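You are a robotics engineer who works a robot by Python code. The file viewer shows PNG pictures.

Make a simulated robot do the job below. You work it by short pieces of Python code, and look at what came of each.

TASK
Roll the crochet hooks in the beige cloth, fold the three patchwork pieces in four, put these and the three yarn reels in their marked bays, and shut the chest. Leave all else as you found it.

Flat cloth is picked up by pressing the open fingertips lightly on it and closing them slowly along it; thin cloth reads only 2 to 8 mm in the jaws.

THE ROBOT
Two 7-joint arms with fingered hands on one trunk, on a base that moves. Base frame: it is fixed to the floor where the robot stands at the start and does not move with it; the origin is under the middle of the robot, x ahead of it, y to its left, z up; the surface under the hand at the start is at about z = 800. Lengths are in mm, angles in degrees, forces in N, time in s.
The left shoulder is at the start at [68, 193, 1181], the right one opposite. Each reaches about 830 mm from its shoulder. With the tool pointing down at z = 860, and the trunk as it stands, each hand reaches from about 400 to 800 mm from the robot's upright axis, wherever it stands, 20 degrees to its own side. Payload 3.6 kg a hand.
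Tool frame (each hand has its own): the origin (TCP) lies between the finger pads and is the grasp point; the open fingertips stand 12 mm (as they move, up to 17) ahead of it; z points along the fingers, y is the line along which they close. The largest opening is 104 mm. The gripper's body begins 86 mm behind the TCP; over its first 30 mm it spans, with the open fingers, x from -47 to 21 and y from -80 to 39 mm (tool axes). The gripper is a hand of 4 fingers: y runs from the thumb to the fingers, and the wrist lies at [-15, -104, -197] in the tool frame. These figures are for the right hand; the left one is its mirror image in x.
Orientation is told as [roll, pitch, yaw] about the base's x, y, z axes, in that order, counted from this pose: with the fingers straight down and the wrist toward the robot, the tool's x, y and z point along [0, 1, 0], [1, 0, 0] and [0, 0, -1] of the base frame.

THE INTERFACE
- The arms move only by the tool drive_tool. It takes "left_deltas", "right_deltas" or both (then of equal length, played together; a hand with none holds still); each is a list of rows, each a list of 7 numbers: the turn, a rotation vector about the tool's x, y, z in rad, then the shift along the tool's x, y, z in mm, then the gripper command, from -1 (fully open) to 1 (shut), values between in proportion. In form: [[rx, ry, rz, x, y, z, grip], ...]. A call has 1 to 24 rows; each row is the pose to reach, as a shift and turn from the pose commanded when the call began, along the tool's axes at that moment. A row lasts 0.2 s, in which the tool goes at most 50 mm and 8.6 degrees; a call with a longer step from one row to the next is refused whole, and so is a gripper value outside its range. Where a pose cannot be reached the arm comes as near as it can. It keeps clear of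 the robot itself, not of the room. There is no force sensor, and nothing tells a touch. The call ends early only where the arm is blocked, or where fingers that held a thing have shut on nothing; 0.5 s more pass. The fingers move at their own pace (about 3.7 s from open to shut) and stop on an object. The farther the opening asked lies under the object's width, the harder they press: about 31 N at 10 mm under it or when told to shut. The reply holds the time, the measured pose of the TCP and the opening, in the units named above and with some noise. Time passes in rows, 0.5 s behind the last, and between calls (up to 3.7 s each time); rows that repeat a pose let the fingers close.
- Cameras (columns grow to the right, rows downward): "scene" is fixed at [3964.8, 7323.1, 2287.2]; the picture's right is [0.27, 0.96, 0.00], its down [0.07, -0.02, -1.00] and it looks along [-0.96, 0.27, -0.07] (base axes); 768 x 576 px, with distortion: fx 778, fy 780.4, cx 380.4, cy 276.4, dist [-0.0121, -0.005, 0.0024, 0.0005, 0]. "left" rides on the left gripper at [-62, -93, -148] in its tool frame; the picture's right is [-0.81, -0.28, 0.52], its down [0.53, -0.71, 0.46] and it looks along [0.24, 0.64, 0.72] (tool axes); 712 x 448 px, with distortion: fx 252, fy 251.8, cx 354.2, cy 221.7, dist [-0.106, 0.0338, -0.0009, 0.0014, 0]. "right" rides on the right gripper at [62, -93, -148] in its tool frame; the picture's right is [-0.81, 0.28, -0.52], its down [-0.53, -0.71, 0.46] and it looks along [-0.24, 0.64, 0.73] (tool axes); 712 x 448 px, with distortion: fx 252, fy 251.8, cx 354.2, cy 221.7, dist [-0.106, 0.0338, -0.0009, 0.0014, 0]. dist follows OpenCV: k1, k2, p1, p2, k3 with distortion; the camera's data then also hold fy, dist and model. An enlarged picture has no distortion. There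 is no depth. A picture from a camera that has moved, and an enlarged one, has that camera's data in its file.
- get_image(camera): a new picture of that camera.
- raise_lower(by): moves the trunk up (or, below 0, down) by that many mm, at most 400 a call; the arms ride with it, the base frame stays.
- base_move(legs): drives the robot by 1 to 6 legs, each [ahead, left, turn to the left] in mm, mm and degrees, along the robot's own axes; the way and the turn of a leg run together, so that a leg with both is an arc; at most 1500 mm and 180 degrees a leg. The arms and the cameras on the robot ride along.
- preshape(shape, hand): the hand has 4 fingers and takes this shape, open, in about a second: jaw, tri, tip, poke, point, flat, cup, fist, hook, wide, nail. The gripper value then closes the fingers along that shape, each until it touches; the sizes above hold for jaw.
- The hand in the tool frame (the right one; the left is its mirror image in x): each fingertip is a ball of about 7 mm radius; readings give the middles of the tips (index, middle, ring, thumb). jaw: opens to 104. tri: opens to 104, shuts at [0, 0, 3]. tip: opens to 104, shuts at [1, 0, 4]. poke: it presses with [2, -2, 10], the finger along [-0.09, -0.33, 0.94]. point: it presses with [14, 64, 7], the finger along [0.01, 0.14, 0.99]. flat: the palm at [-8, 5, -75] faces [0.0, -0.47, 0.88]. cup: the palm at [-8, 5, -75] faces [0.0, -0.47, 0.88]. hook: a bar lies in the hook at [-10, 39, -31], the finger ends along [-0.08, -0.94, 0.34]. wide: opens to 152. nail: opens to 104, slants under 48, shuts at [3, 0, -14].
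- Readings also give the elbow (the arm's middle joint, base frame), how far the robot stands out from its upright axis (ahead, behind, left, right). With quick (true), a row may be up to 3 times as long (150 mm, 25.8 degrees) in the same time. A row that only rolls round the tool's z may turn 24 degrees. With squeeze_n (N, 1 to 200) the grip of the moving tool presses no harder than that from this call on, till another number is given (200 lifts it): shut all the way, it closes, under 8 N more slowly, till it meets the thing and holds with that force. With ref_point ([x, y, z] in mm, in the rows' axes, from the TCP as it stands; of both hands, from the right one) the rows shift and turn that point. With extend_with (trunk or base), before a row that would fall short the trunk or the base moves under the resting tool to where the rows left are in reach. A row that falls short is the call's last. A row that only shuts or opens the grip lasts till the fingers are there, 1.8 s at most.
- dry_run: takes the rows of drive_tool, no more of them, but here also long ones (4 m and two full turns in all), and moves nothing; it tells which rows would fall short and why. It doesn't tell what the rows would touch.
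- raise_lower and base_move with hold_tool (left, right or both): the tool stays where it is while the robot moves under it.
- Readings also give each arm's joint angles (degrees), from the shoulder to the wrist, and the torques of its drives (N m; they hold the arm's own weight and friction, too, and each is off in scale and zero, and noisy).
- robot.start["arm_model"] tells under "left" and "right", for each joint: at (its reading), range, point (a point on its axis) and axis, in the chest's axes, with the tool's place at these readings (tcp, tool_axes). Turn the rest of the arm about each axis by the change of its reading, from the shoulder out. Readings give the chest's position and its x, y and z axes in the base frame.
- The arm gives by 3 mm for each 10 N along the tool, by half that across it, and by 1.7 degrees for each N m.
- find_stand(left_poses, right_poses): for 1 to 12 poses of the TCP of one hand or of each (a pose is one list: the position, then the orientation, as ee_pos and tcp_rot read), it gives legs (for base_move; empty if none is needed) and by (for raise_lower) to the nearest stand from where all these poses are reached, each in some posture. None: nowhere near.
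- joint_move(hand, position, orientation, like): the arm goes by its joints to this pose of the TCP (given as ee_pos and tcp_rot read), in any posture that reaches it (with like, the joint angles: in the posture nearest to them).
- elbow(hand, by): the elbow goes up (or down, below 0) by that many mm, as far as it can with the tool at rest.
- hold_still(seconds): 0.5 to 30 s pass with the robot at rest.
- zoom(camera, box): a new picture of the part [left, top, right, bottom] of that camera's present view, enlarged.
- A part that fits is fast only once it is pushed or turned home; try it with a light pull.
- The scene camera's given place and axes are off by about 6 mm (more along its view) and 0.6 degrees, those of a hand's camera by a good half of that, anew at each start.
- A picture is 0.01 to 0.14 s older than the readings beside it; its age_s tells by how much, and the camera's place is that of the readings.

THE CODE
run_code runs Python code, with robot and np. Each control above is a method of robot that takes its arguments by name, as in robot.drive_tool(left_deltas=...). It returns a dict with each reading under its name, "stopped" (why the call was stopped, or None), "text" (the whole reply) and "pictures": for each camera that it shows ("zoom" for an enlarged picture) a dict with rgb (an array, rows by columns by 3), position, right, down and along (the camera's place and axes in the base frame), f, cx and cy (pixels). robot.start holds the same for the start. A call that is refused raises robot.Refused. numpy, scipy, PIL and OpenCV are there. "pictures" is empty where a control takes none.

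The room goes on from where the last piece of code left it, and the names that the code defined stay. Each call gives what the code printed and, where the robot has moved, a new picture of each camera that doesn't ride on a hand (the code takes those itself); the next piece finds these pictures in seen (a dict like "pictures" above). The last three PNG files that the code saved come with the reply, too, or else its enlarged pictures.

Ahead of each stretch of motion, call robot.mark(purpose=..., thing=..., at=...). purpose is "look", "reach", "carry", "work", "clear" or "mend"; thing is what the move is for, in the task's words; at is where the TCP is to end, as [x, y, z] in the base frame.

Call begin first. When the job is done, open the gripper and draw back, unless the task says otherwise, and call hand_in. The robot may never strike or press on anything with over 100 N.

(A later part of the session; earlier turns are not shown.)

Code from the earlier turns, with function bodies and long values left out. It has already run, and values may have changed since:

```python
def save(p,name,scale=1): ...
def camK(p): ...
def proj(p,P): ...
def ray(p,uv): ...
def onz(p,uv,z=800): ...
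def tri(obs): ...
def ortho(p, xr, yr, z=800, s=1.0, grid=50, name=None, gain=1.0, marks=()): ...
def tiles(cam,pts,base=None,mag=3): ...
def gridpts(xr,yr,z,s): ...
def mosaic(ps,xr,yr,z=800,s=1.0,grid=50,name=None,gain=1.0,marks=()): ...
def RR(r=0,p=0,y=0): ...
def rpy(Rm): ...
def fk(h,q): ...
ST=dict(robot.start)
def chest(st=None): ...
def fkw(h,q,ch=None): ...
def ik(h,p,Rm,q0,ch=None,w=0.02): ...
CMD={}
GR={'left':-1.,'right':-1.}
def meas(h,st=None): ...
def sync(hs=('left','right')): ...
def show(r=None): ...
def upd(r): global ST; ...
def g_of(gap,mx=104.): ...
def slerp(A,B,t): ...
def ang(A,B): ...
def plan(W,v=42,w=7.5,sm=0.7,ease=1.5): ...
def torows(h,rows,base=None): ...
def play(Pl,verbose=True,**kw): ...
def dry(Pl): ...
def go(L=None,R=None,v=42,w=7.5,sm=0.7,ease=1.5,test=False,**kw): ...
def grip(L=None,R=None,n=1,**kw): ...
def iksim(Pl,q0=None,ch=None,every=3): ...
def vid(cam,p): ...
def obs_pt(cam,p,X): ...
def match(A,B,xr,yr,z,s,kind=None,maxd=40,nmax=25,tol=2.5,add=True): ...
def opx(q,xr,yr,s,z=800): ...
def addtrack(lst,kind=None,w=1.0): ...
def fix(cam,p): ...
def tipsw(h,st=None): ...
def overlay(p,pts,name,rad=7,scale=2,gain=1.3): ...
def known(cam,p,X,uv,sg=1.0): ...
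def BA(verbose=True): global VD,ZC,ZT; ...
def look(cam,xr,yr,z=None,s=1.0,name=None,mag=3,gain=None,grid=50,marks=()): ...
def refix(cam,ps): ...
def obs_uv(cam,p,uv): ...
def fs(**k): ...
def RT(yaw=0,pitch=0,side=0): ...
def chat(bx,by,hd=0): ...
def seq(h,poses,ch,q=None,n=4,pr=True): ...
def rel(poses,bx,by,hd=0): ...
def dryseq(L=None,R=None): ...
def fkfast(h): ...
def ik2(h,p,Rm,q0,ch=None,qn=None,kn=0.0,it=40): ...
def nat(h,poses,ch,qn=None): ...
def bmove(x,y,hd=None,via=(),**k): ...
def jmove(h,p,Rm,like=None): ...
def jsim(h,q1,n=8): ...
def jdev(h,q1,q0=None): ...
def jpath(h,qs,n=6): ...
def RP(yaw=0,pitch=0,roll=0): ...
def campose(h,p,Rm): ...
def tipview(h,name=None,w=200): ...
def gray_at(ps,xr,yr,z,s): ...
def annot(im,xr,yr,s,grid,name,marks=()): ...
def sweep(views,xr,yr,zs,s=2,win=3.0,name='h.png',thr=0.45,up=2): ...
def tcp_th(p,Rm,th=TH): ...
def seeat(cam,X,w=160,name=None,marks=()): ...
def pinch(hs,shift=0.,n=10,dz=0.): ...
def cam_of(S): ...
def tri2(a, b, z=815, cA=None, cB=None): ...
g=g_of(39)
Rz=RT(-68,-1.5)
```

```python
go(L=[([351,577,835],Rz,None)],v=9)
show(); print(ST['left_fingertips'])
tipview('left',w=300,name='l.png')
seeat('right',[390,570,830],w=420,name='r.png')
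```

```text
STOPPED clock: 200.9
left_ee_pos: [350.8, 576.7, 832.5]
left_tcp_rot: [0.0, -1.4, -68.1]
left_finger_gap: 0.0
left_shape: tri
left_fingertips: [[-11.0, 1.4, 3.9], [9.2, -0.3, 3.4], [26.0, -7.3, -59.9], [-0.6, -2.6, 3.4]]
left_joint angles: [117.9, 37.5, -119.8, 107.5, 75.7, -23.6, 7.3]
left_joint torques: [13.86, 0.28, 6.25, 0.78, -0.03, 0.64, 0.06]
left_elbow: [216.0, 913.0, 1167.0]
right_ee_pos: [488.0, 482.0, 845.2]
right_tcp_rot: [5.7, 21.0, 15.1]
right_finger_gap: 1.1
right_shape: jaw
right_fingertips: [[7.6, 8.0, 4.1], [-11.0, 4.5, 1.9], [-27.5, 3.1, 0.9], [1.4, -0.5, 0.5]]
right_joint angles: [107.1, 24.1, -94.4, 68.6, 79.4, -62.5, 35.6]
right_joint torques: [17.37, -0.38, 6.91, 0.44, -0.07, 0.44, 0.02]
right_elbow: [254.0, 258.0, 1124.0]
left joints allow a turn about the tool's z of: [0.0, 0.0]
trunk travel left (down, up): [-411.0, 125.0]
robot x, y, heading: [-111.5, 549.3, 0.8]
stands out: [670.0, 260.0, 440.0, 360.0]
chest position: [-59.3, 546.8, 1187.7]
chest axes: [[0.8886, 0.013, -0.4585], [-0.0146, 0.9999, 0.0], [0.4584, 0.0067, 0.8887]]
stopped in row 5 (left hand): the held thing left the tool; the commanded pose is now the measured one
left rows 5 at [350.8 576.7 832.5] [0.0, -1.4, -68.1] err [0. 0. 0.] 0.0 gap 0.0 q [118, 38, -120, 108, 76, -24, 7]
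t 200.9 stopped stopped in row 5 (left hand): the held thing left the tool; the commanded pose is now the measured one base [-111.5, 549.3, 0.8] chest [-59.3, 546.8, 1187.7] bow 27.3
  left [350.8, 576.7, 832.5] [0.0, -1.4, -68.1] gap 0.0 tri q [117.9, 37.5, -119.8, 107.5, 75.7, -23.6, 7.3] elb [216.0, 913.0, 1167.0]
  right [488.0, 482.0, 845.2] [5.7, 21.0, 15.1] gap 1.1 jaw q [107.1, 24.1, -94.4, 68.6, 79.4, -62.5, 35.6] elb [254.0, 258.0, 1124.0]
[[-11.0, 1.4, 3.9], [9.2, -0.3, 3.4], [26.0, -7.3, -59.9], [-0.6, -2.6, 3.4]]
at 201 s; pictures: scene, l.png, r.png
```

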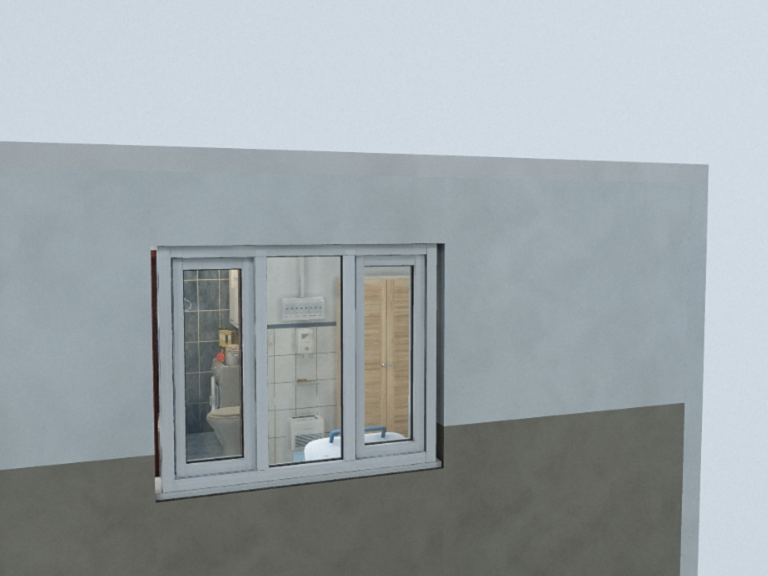

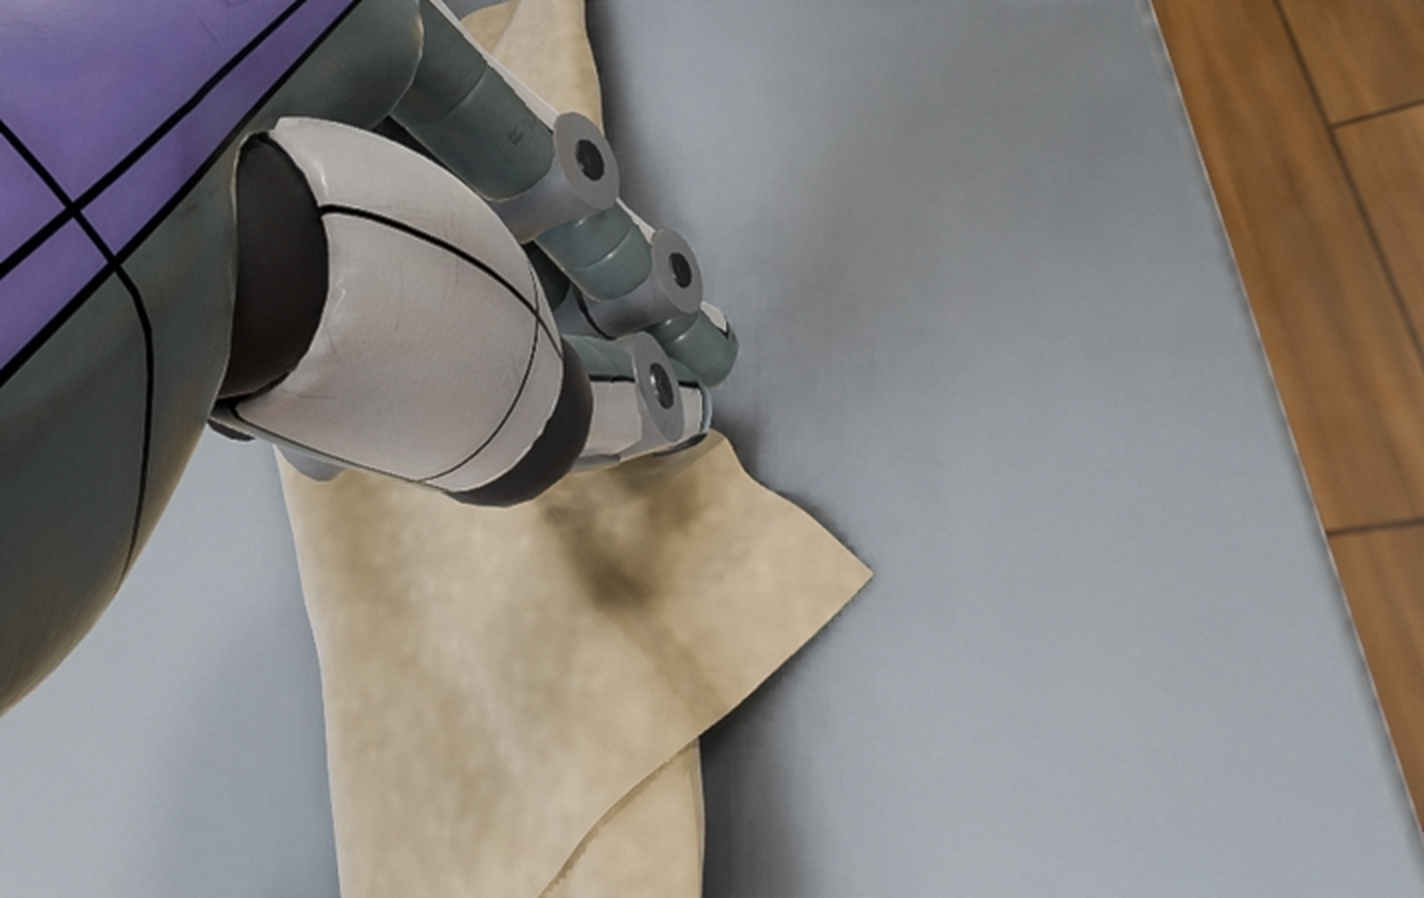

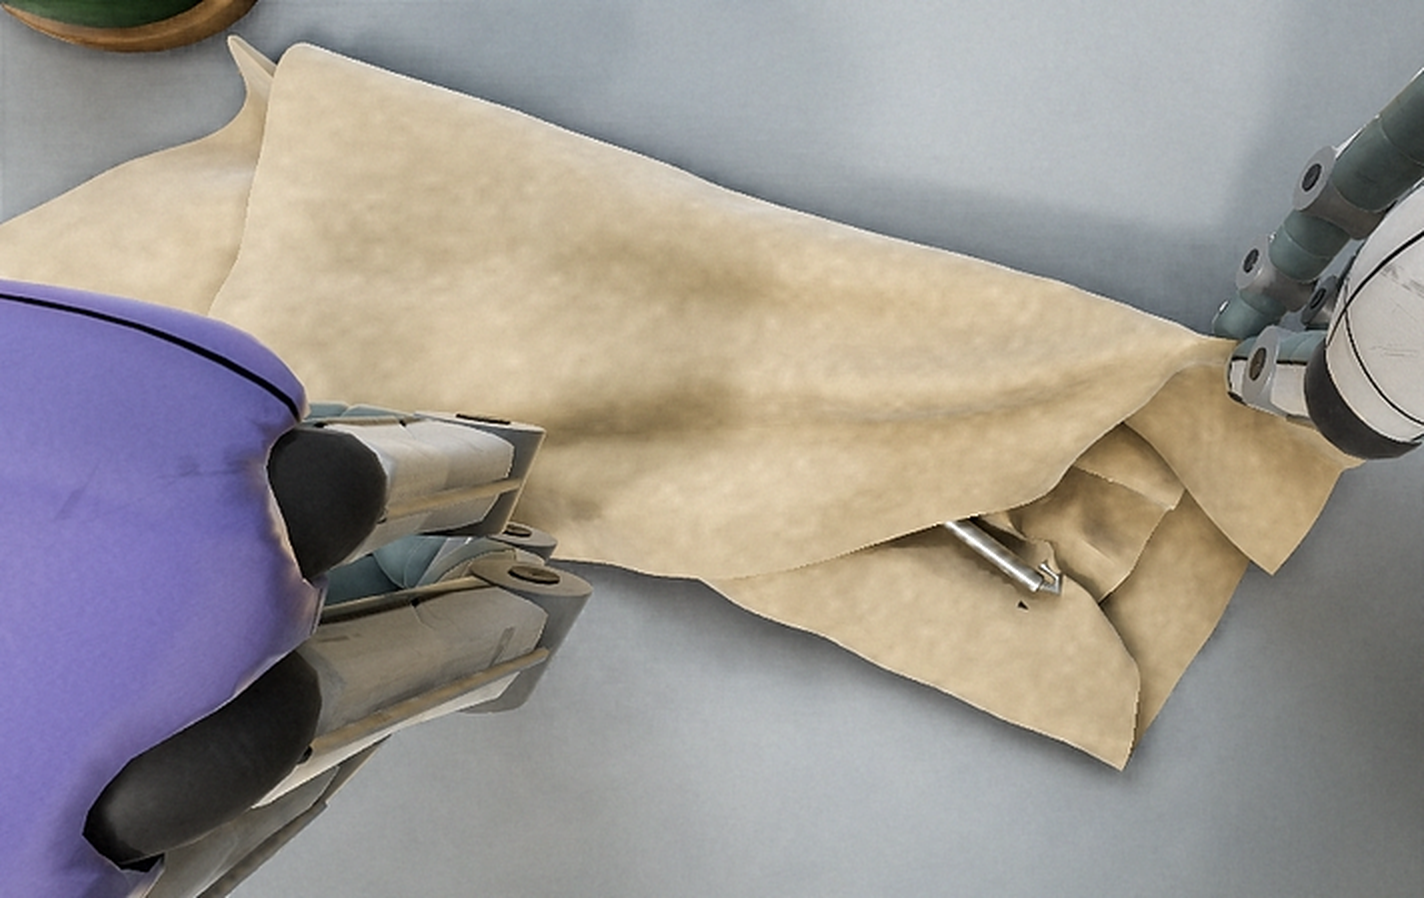

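```python
SA1=look('left',(300,440),(540,700),z=808,s=5,grid=20,name='l.png')
TH=np.array([-0.5,-29.,2.8])
for yw,pt in [(-78,-28),(-78,-20),(-85,-25)]:
    Rm=RT(yw,pt)
    P0=tcp_th([335,642,822],Rm,TH); P1=tcp_th([346,598,808],Rm,TH)
    print(yw,pt,np.round(P0),np.round(P1))
    dryseq(L=[([345,595,850],RT(-74,-12)),(P0,Rm),(P1,Rm),([380,620,880],RT(-60,-10)),([450,660,905],RT(-40,0)),([525,672,815],RT(-30,10))])
```

```text
-78 -28 [341. 618. 838.] [352. 574. 824.]
every row is in reach
-78 -20 [341. 616. 835.] [352. 572. 821.]
every row is in reach
-85 -25 [338. 617. 837.] [349. 573. 823.]
every row is in reach
at 201 s; pictures: scene, l.png
```

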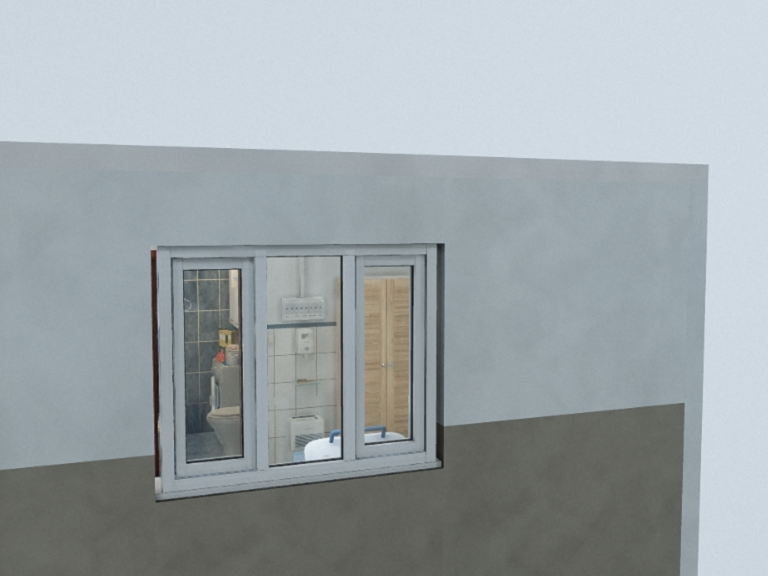

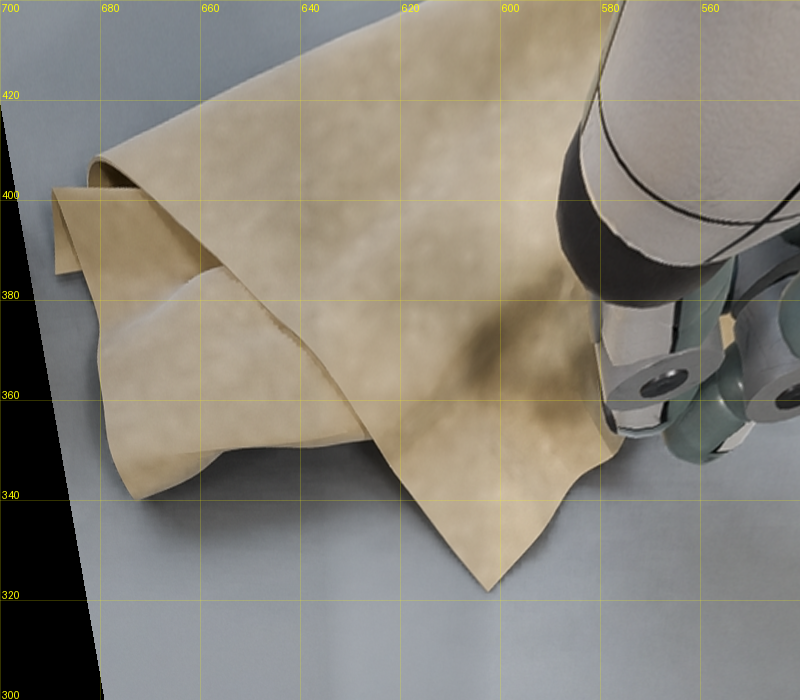

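```python
robot.mark(purpose='mend',thing='beige cloth (thumb under the side edge)',at=[339,626,836])
Rm=RT(-78,-26); g=g_of(44)
P0=tcp_th([333,650,820],Rm,TH)
go(L=[([345,598,848],RT(-73,-13),g),(P0,Rm,g)],v=9,w=4)
show(); print(tipsw('left').round(1))
SA2=look('left',(300,440),(540,700),z=808,s=5,grid=20,name='l.png')
tipview('left',w=260,name='r.png')
```

```text
NOTE ["left joints allow a turn about the tool's z of: [150.0, -60.0]"]
left rows 9 at [338.4 625.9 835.5] [0.4, -25.9, -78.2] err [-0.3  0.1  0.3] 0.4 gap 42.9 q [83, 57, -85, 102, 133, -29, -80]
t 203.6 stopped None base [-111.5, 549.3, 0.8] chest [-59.3, 546.8, 1187.7] bow 27.3
  left [338.4, 625.9, 835.5] [0.4, -25.9, -78.2] gap 42.9 tri q [82.9, 56.8, -84.7, 102.4, 133.2, -28.7, -79.6] elb [115.0, 987.0, 1070.0]
  right [487.9, 482.0, 845.1] [5.7, 21.0, 15.1] gap 1.1 jaw q [107.1, 24.1, -94.4, 68.6, 79.4, -62.5, 35.6] elb [254.0, 258.0, 1124.0]
[[335.3 595.9 844.6]
 [353.3 601.2 844.1]
 [356.5 661.1 882.3]
 [334.2 649.7 820.3]]
at 204 s; pictures: scene, l.png, r.png
```

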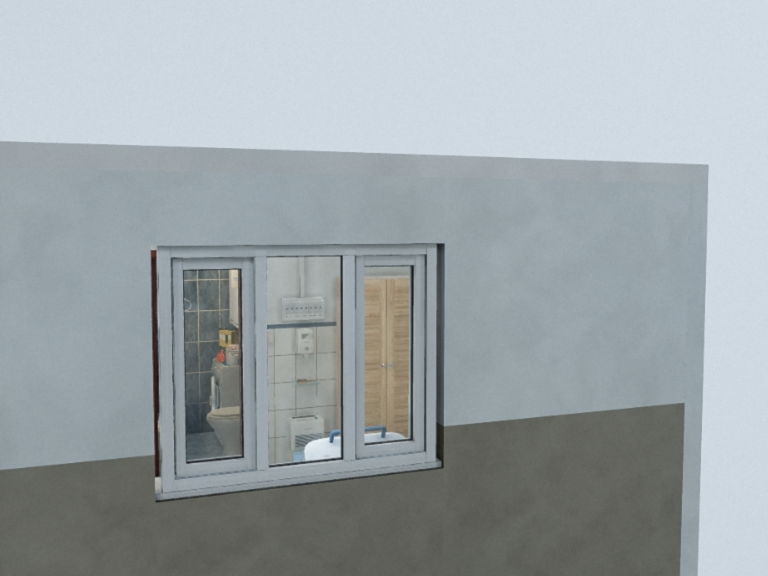

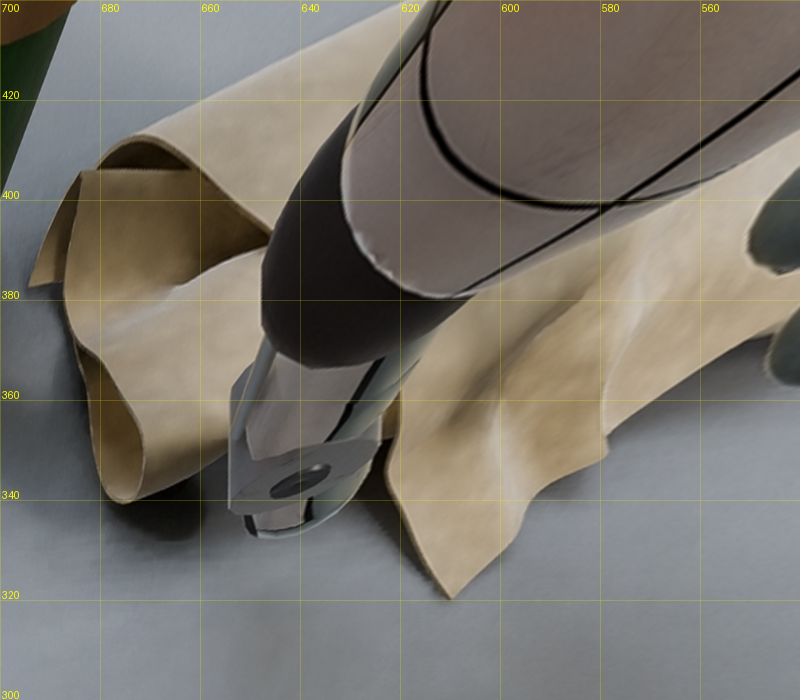

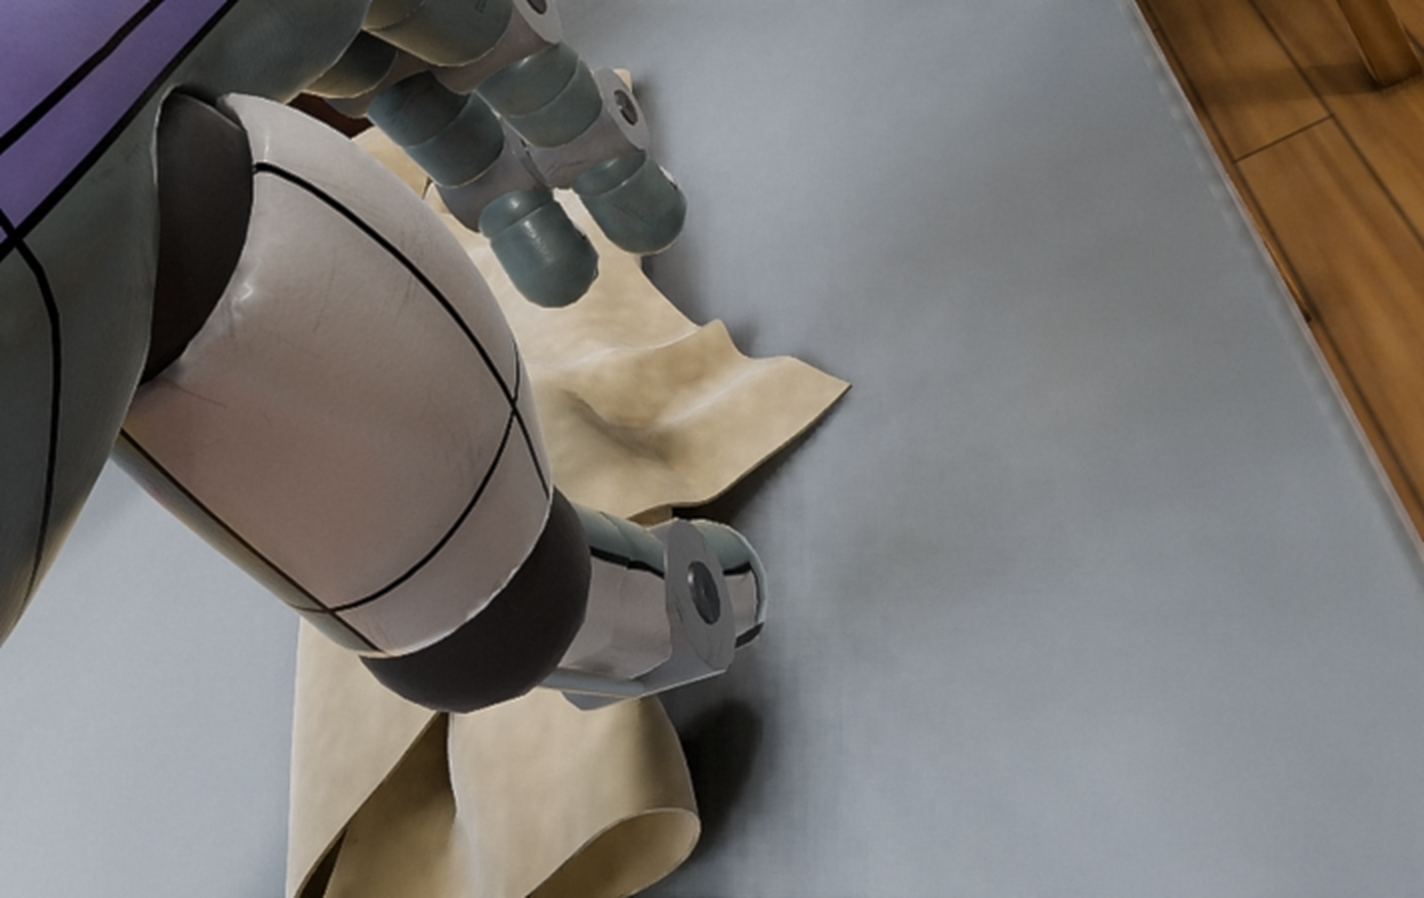

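```python
TH=np.array(ST['left_fingertips'][3]); print(TH)
go(L=[(tcp_th([338,648,808.5],Rm,TH),Rm,None),(tcp_th([346,635,807.2],Rm,TH),Rm,None),(tcp_th([349,617,807.5],Rm,TH),Rm,None)],v=[6,6,5],sm=0.4)
show(); print(tipsw('left').round(1))
tipview('left',w=200,name='l.png')
```

```text
[  0.7 -28.4   3.1]
NOTE ["left joints allow a turn about the tool's z of: [150.0, -60.0]"]
left rows 10 at [354.  594.4 825.2] [0.1, -25.8, -77.9] err [0.7 1.2 2.5] 0.3 gap 44.3 q [85, 50, -88, 98, 132, -26, -77]
t 206.1 stopped None base [-111.5, 549.4, 0.8] chest [-59.6, 546.9, 1187.8] bow 27.3
  left [354.0, 594.4, 825.2] [0.1, -25.8, -77.9] gap 44.3 tri q [85.0, 50.5, -87.6, 98.4, 132.0, -26.1, -77.3] elb [140.0, 965.0, 1062.0]
  right [487.7, 482.1, 845.2] [5.7, 21.0, 15.1] gap 1.1 jaw q [107.1, 24.1, -94.4, 68.6, 79.4, -62.5, 35.6] elb [254.0, 258.0, 1124.0]
[[351.  564.4 834.3]
 [369.  569.7 833.8]
 [372.2 629.6 872. ]
 [348.8 619.7 809. ]]
at 206 s; pictures: scene, l.png
```

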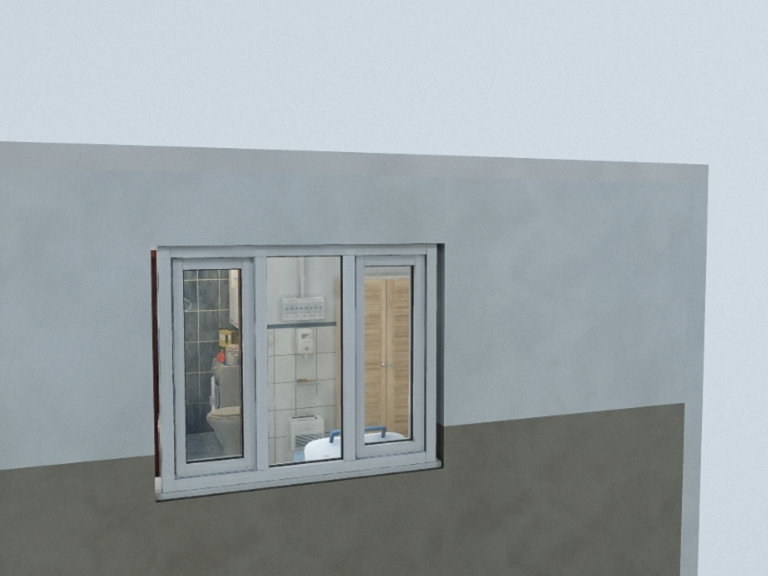

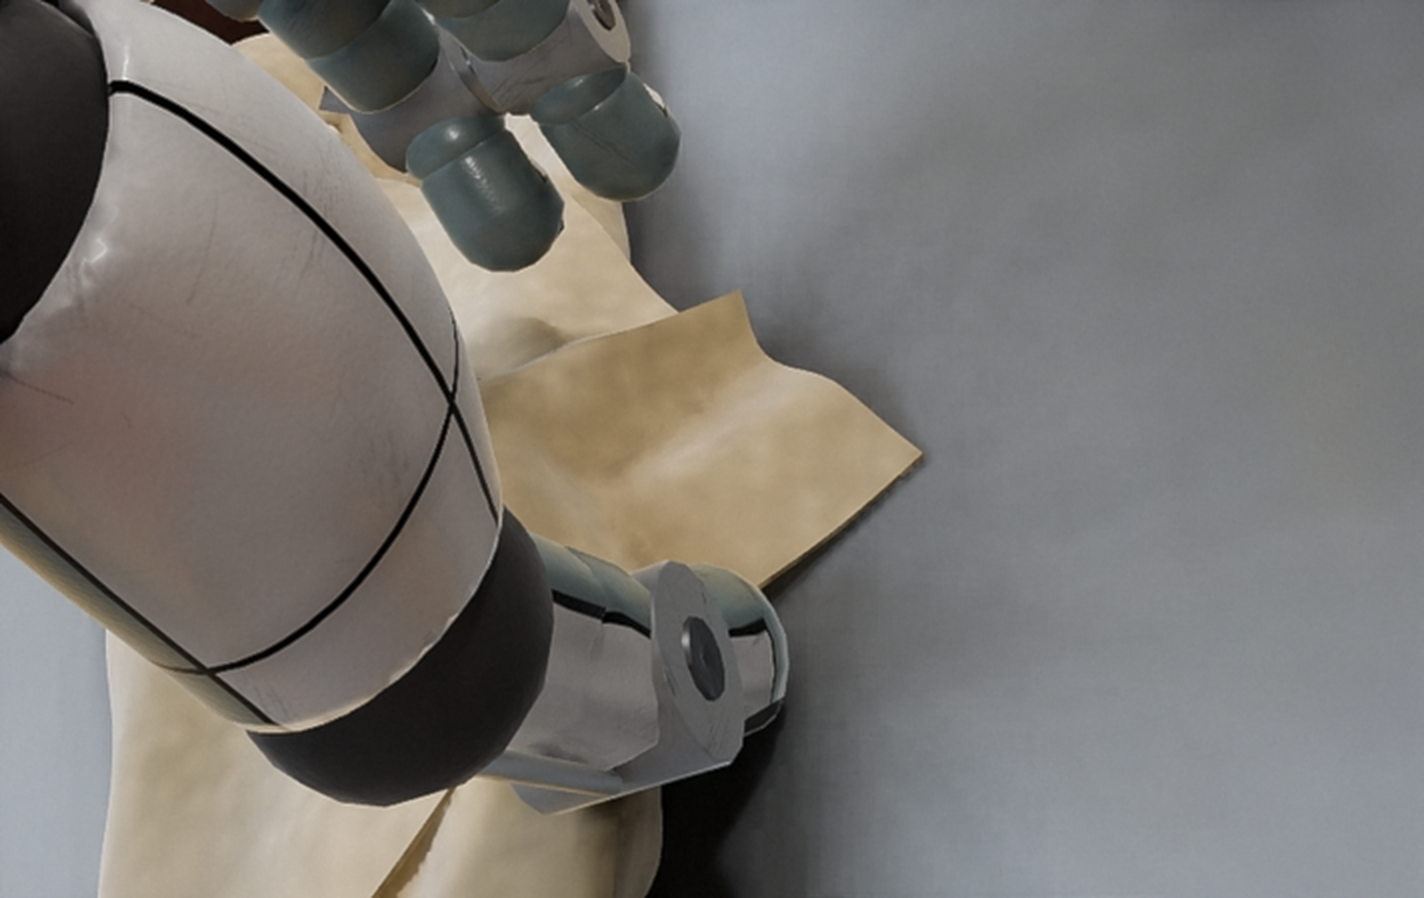

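```python
SA=look('left',(300,440),(500,660),z=812,s=5,grid=20,name='l.png')
SB=look('right',(300,440),(500,660),z=812,s=5,grid=20,name='r.png')
cA=cam_of(SA); cB=cam_of(SB); print(cA,cB)
```

```text
[257.80670799 726.6571047  918.96479118] [ 438.30242505  516.49405422 1020.17610502]
at 206 s; pictures: l.png, r.png
```

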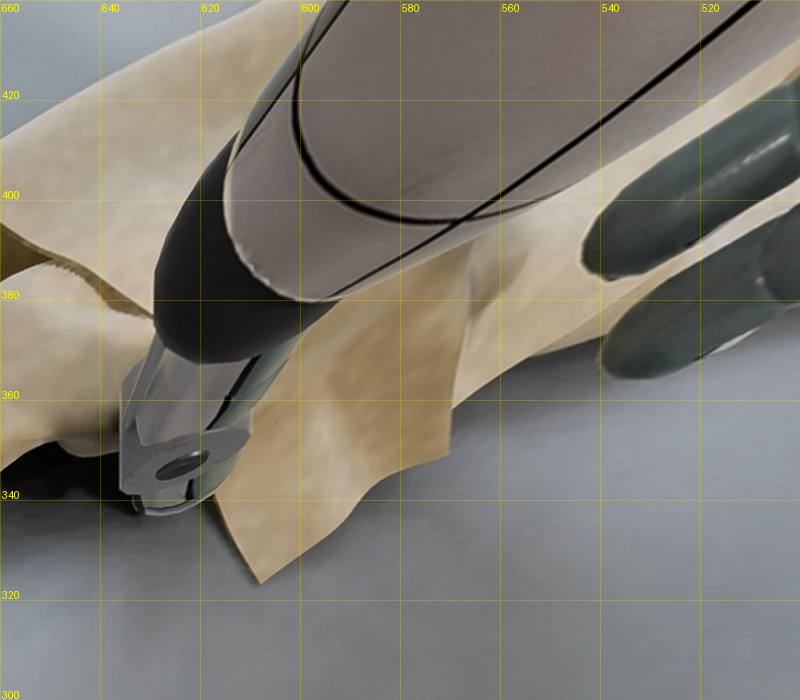

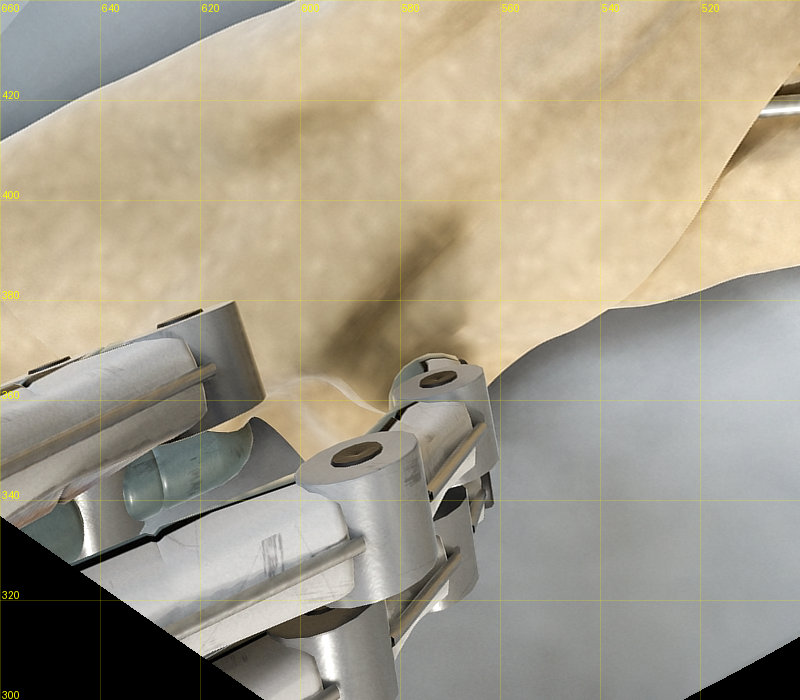

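```python
TH=np.array([0.,-29.5,3.])
R1=RT(-82,-8)
P1=tcp_th([348.5,613,807.5],R1,TH); print(P1)
go(L=[(P1,R1,None)],v=6,w=4)
print(tipsw('left').round(1))
tipview('left',w=200,name='l.png')
```

```text
[352.50754354 584.48484602 814.57641068]
NOTE ["left joints allow a turn about the tool's z of: [110.0, 0.0]"]
left rows 7 at [353.6 584.7 815.9] [0.3, -7.8, -82.2] err [1.1 0.2 1.3] 0.4 gap 45.1 q [108, 41, -112, 99, 113, -25, -48]
[[348.6 553.6 815.6]
 [366.9 557.7 815.6]
 [376.4 602.6 869.9]
 [349.8 615.  808.3]]
at 208 s; pictures: scene, l.png
```

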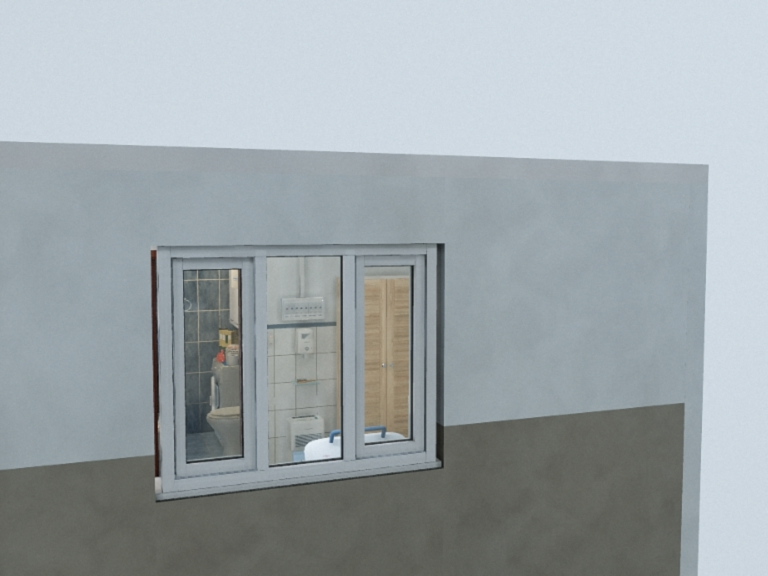

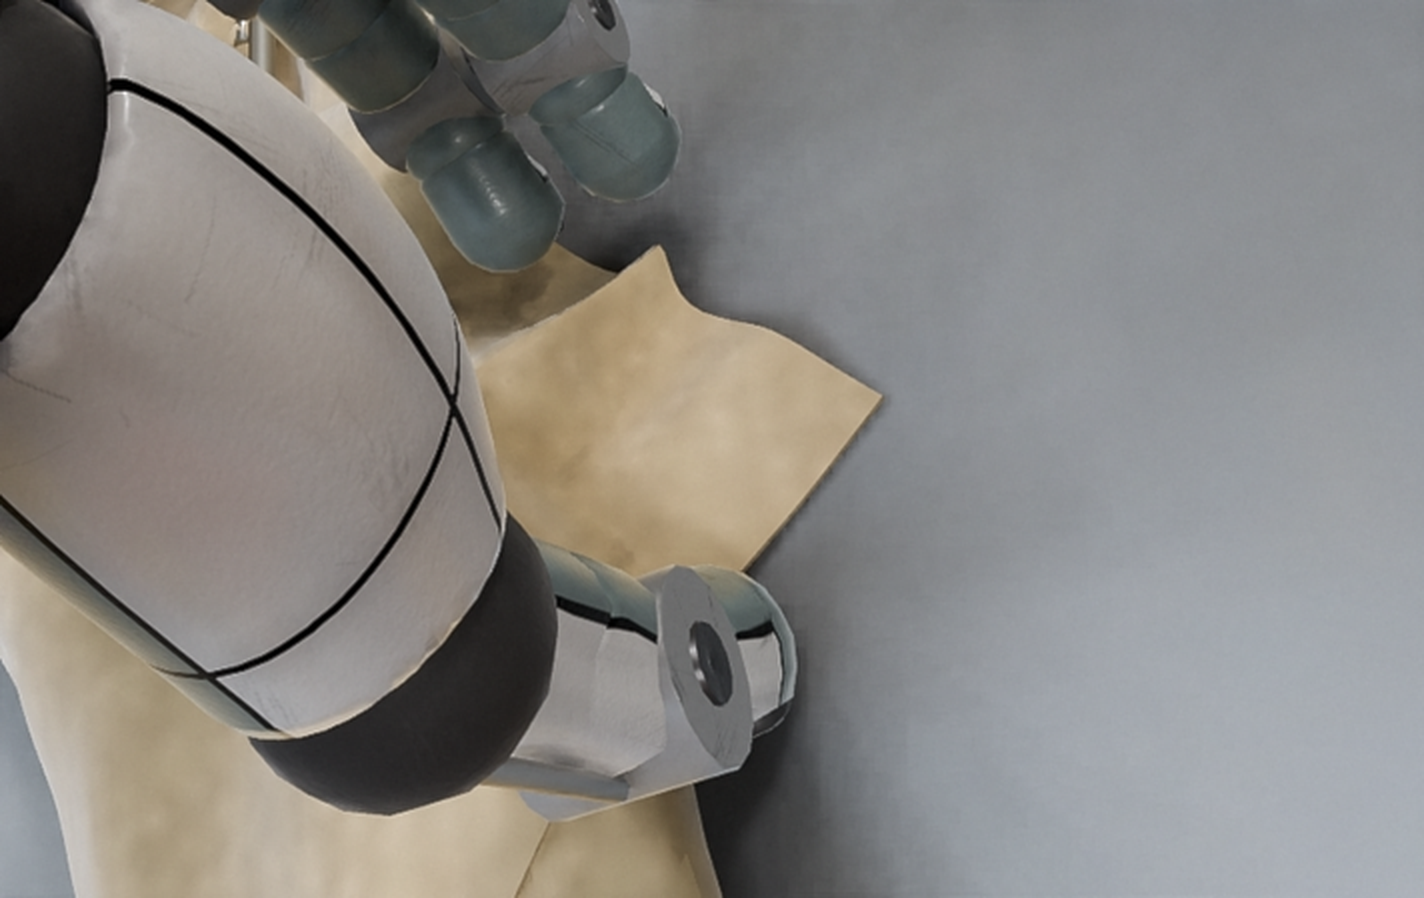

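```python
def close_path(paths,n=10,sq=20):
    """paths: {hand:(end_pos or None,end_R or None)}; close from present grip to shut while moving"""
    from scipy.spatial.transform import Rotation as Rot
    kw={}
    for h,(p1,R1) in paths.items():
        p0,R0=CMD[h]; p1=p0 if p1 is None else np.array(p1,float); R1=R0 if R1 is None else R1
        rv=Rot.from_matrix(R0.T@R1).as_rotvec(); d=R0.T@(p1-p0); g0=float(GR[h])
        kw[h+'_deltas']=[[*map(float,rv*k/n),*map(float,d*k/n),float(g0+(1-g0)*k/n)] for k in range(1,n+1)]
        paths[h]=(p1,R1)
    r=robot.drive_tool(squeeze_n=sq,**kw); upd(r)
    for h,(p1,R1) in paths.items():
        CMD[h]=(p1,R1); GR[h]=1.
    if r['stopped']: print('STOPPED',r['stopped']); sync()
    for h in paths: print(h,ST[h+'_ee_pos'],'gap',ST[h+'_finger_gap'],ST[h+'_fingertips'])
close_path({'left':([351,585,811],None)},n=10)
tipview('left',w=200,name='l.png')
```

```text
left [350.8, 585.1, 811.5] gap 2.7 [[-8.1, 7.5, 3.8], [10.1, 0.9, 1.3], [24.8, -3.6, -66.5], [0.0, 1.1, -1.0]]
at 211 s; pictures: scene, l.png
```

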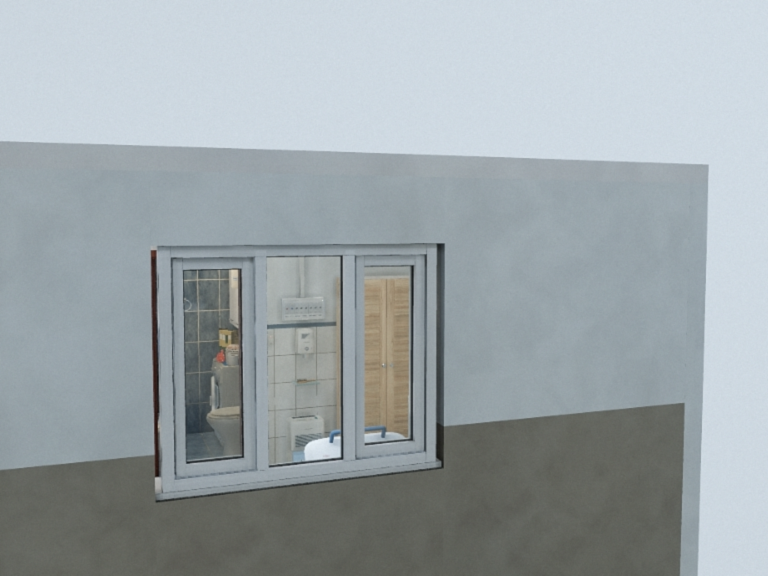

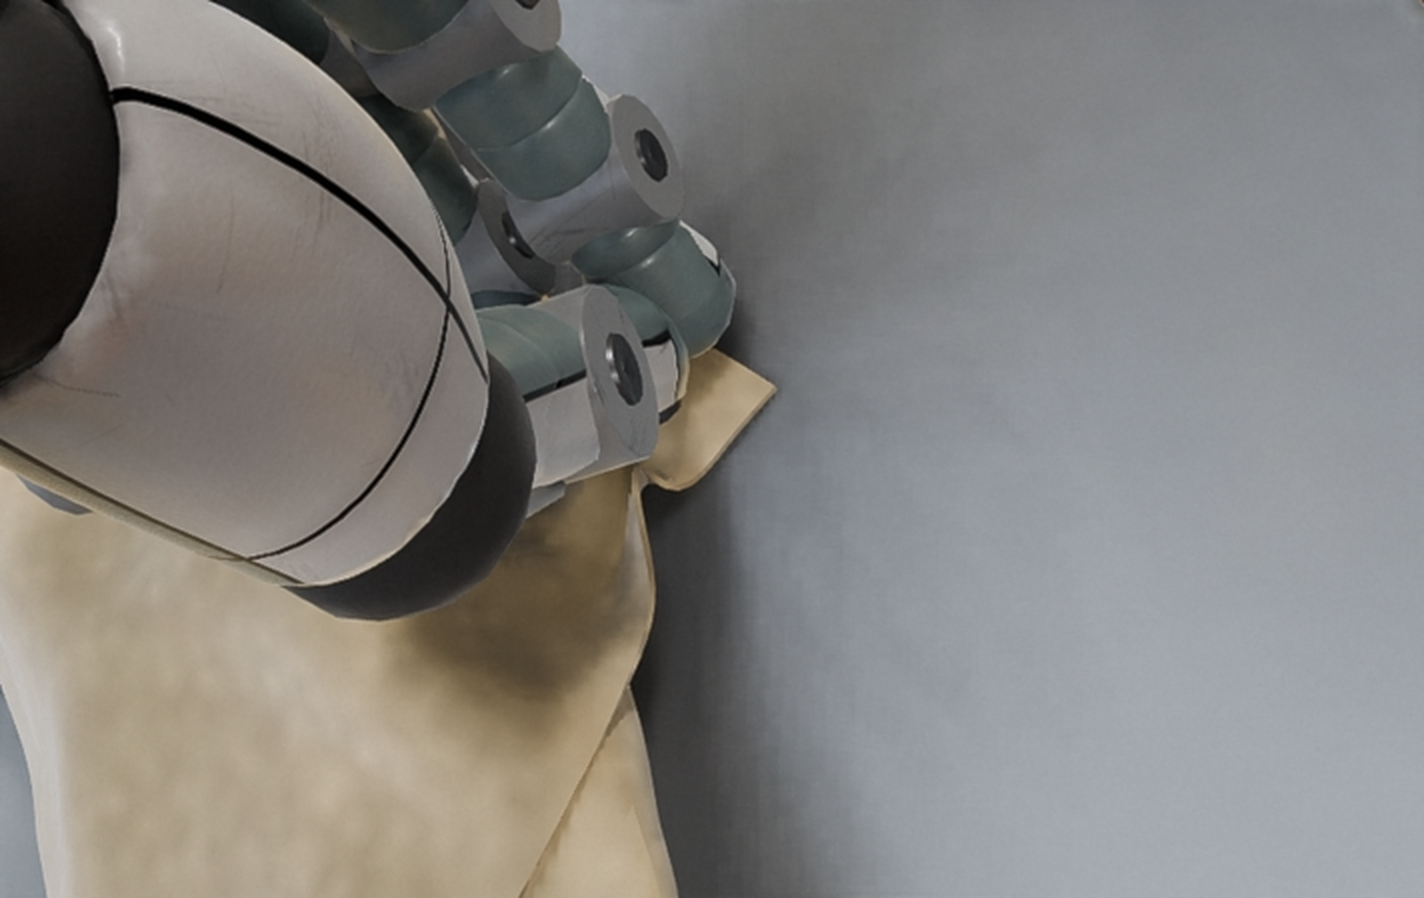

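```python
robot.mark(purpose='mend',thing='beige cloth (open the outer layer)',at=[357,594,848])
go(L=[([357,594,848],RT(-78,-8),None)],v=9)
show(); print(ST['left_fingertips'])
tipview('left',w=300,name='l.png')
seeat('right',[390,570,830],w=420,name='r.png')
```

```text
NOTE ["left joints allow a turn about the tool's z of: [120.0, 0.0]"]
left rows 6 at [357.  594.  848.6] [0.0, -7.8, -78.0] err [0.  0.  0.6] 0.2 gap 0.5 q [115, 44, -115, 104, 111, -24, -39]
t 212.6 stopped None base [-111.5, 549.3, 0.8] chest [-59.4, 546.7, 1188.2] bow 27.3
  left [357.0, 594.0, 848.6] [0.0, -7.8, -78.0] gap 0.5 tri q [114.9, 43.5, -115.0, 103.7, 110.8, -23.8, -38.9] elb [197.0, 939.0, 1157.0]
  right [487.9, 482.0, 845.0] [5.7, 21.0, 15.1] gap 1.1 jaw q [107.0, 24.1, -94.4, 68.6, 79.4, -62.5, 35.6] elb [254.0, 258.0, 1124.0]
[[-9.5, 6.6, 4.9], [8.7, 0.2, 0.8], [25.6, -3.1, -67.0], [-1.6, -0.7, 0.8]]
at 213 s; pictures: scene, l.png, r.png
```

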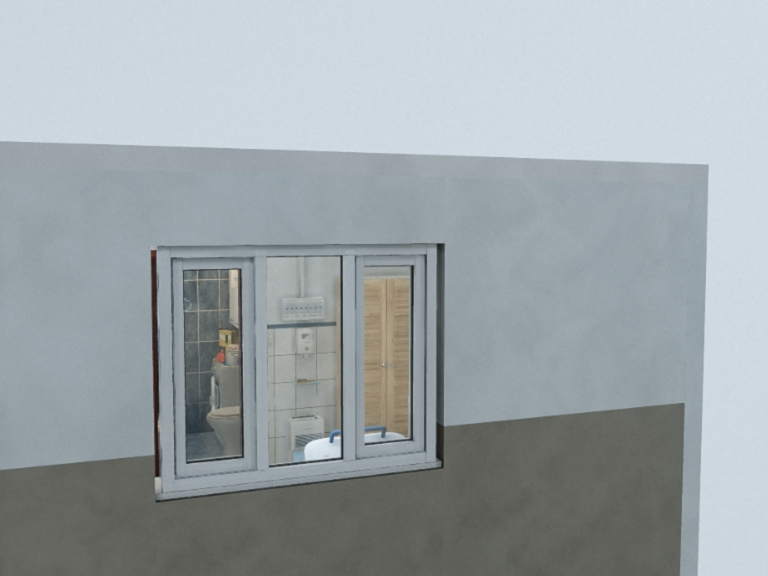

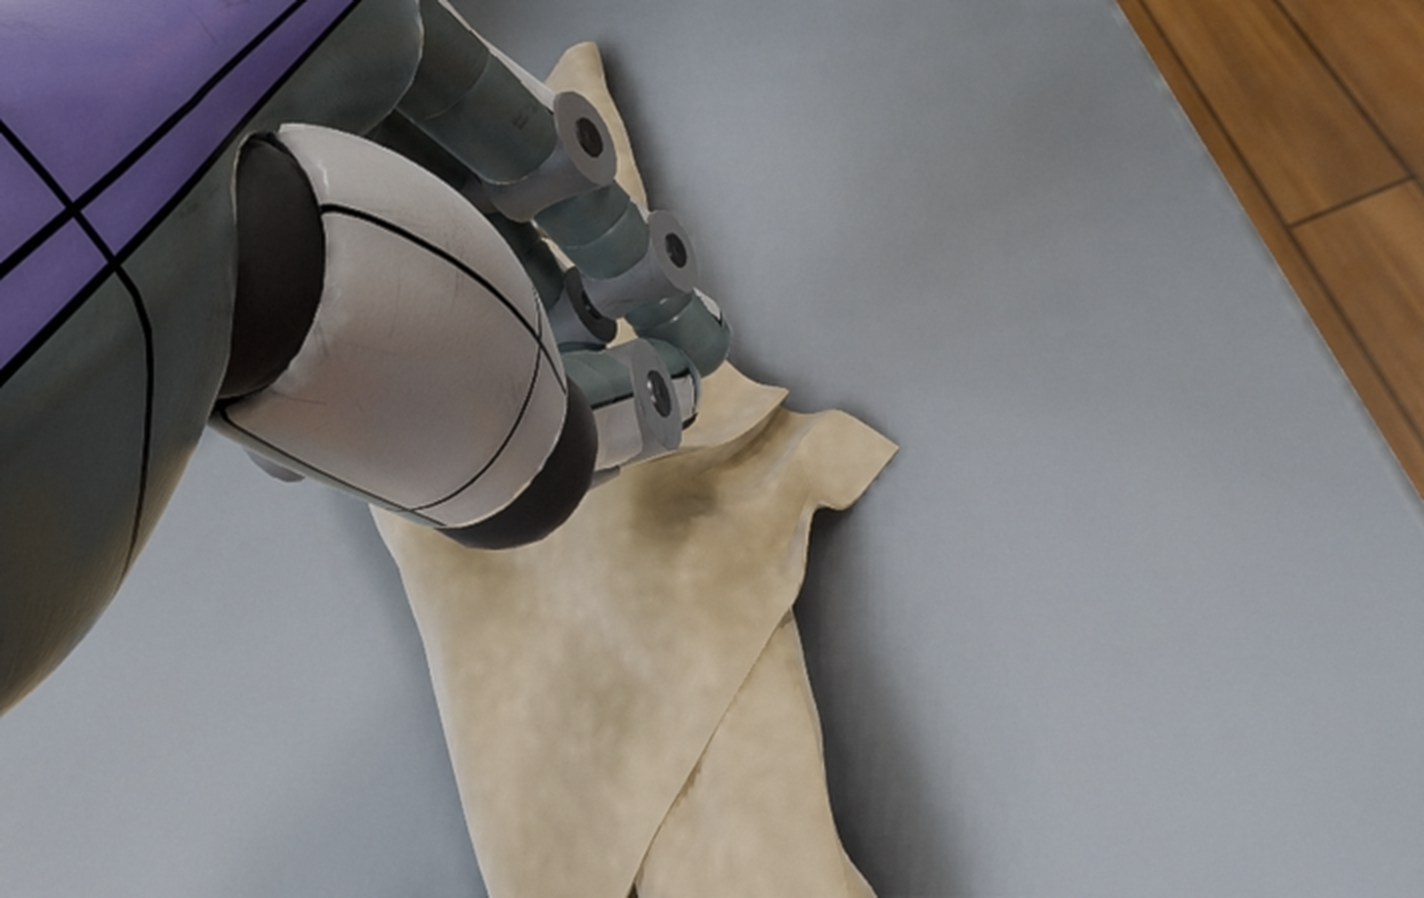

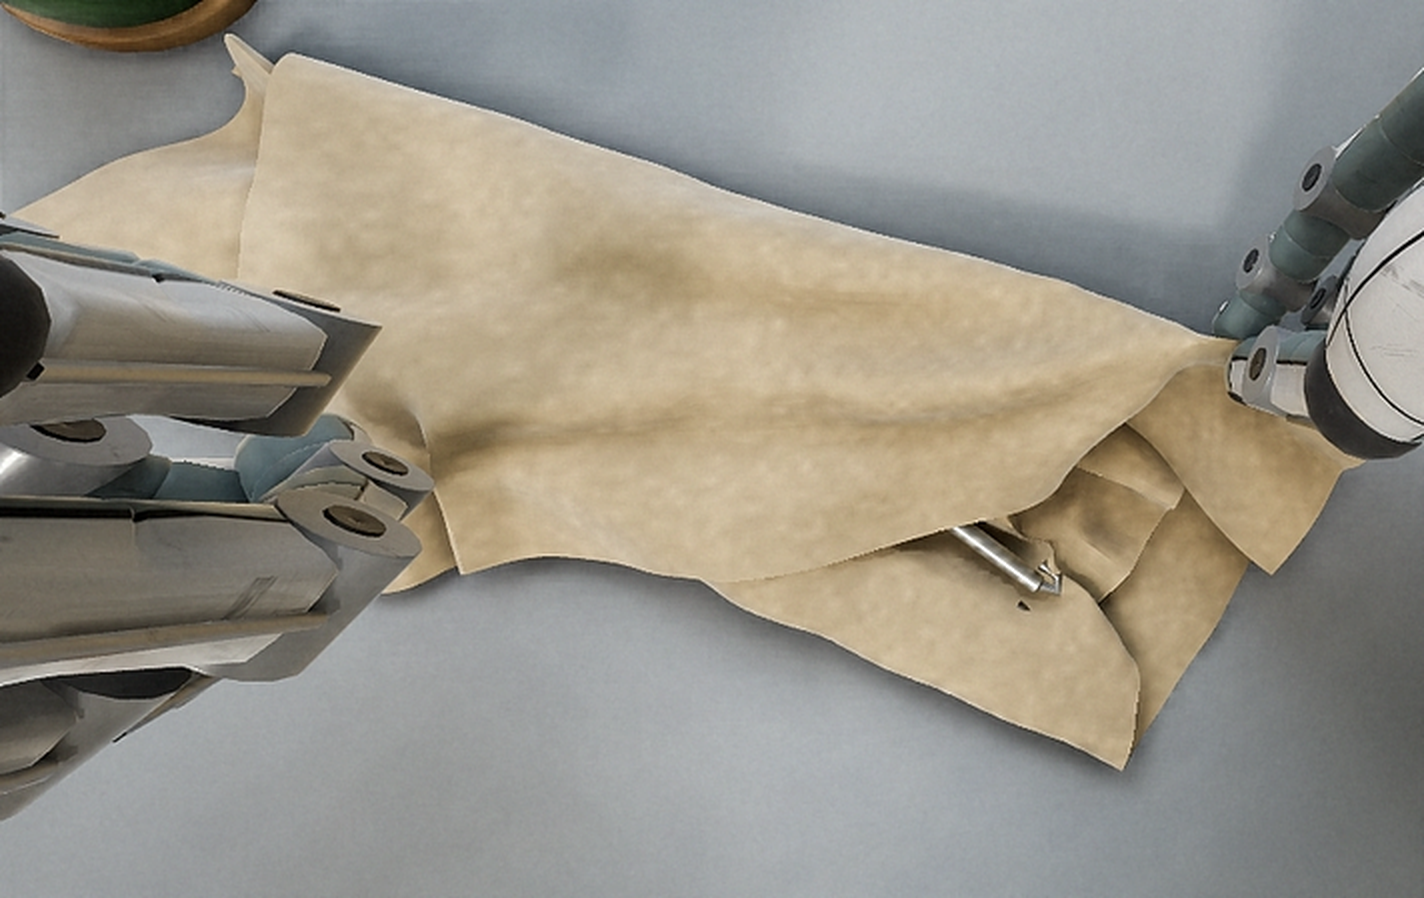

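```python
TH=np.array([0.,-32.5,3.])
for yw,pt in [(-10,-32),(-20,-32),(0,-30)]:
    Rm=RT(yw,pt)
    Ps=[tcp_th(p,Rm,TH) for p in ([360,535,838],[425,522,830],[372,588,832])]
    print(yw,pt,np.round(Ps))
    RRp=([478,486,882],RP(14,30,-12))
    dryseq(L=[([365,570,875],RT(-45,-22))]+[(p,Rm) for p in Ps]+[([430,650,905],RT(-20,-10)),([530,672,815],RT(-15,10))],R=[RRp]*6)
print(RP(14,30,-12)[:,2],RP(14,30,12)[:,2])
```

```text
-10 -32 [[386. 530. 858.]
 [451. 517. 850.]
 [398. 583. 852.]]
every row is in reach
-20 -32 [[384. 526. 858.]
 [449. 513. 850.]
 [396. 579. 852.]]
every row is in reach
0 -30 [[387. 535. 857.]
 [452. 522. 849.]
 [399. 588. 851.]]
every row is in reach
[-0.5        -0.18005681 -0.84710067] [-0.5         0.18005681 -0.84710067]
at 213 s; pictures: scene
```

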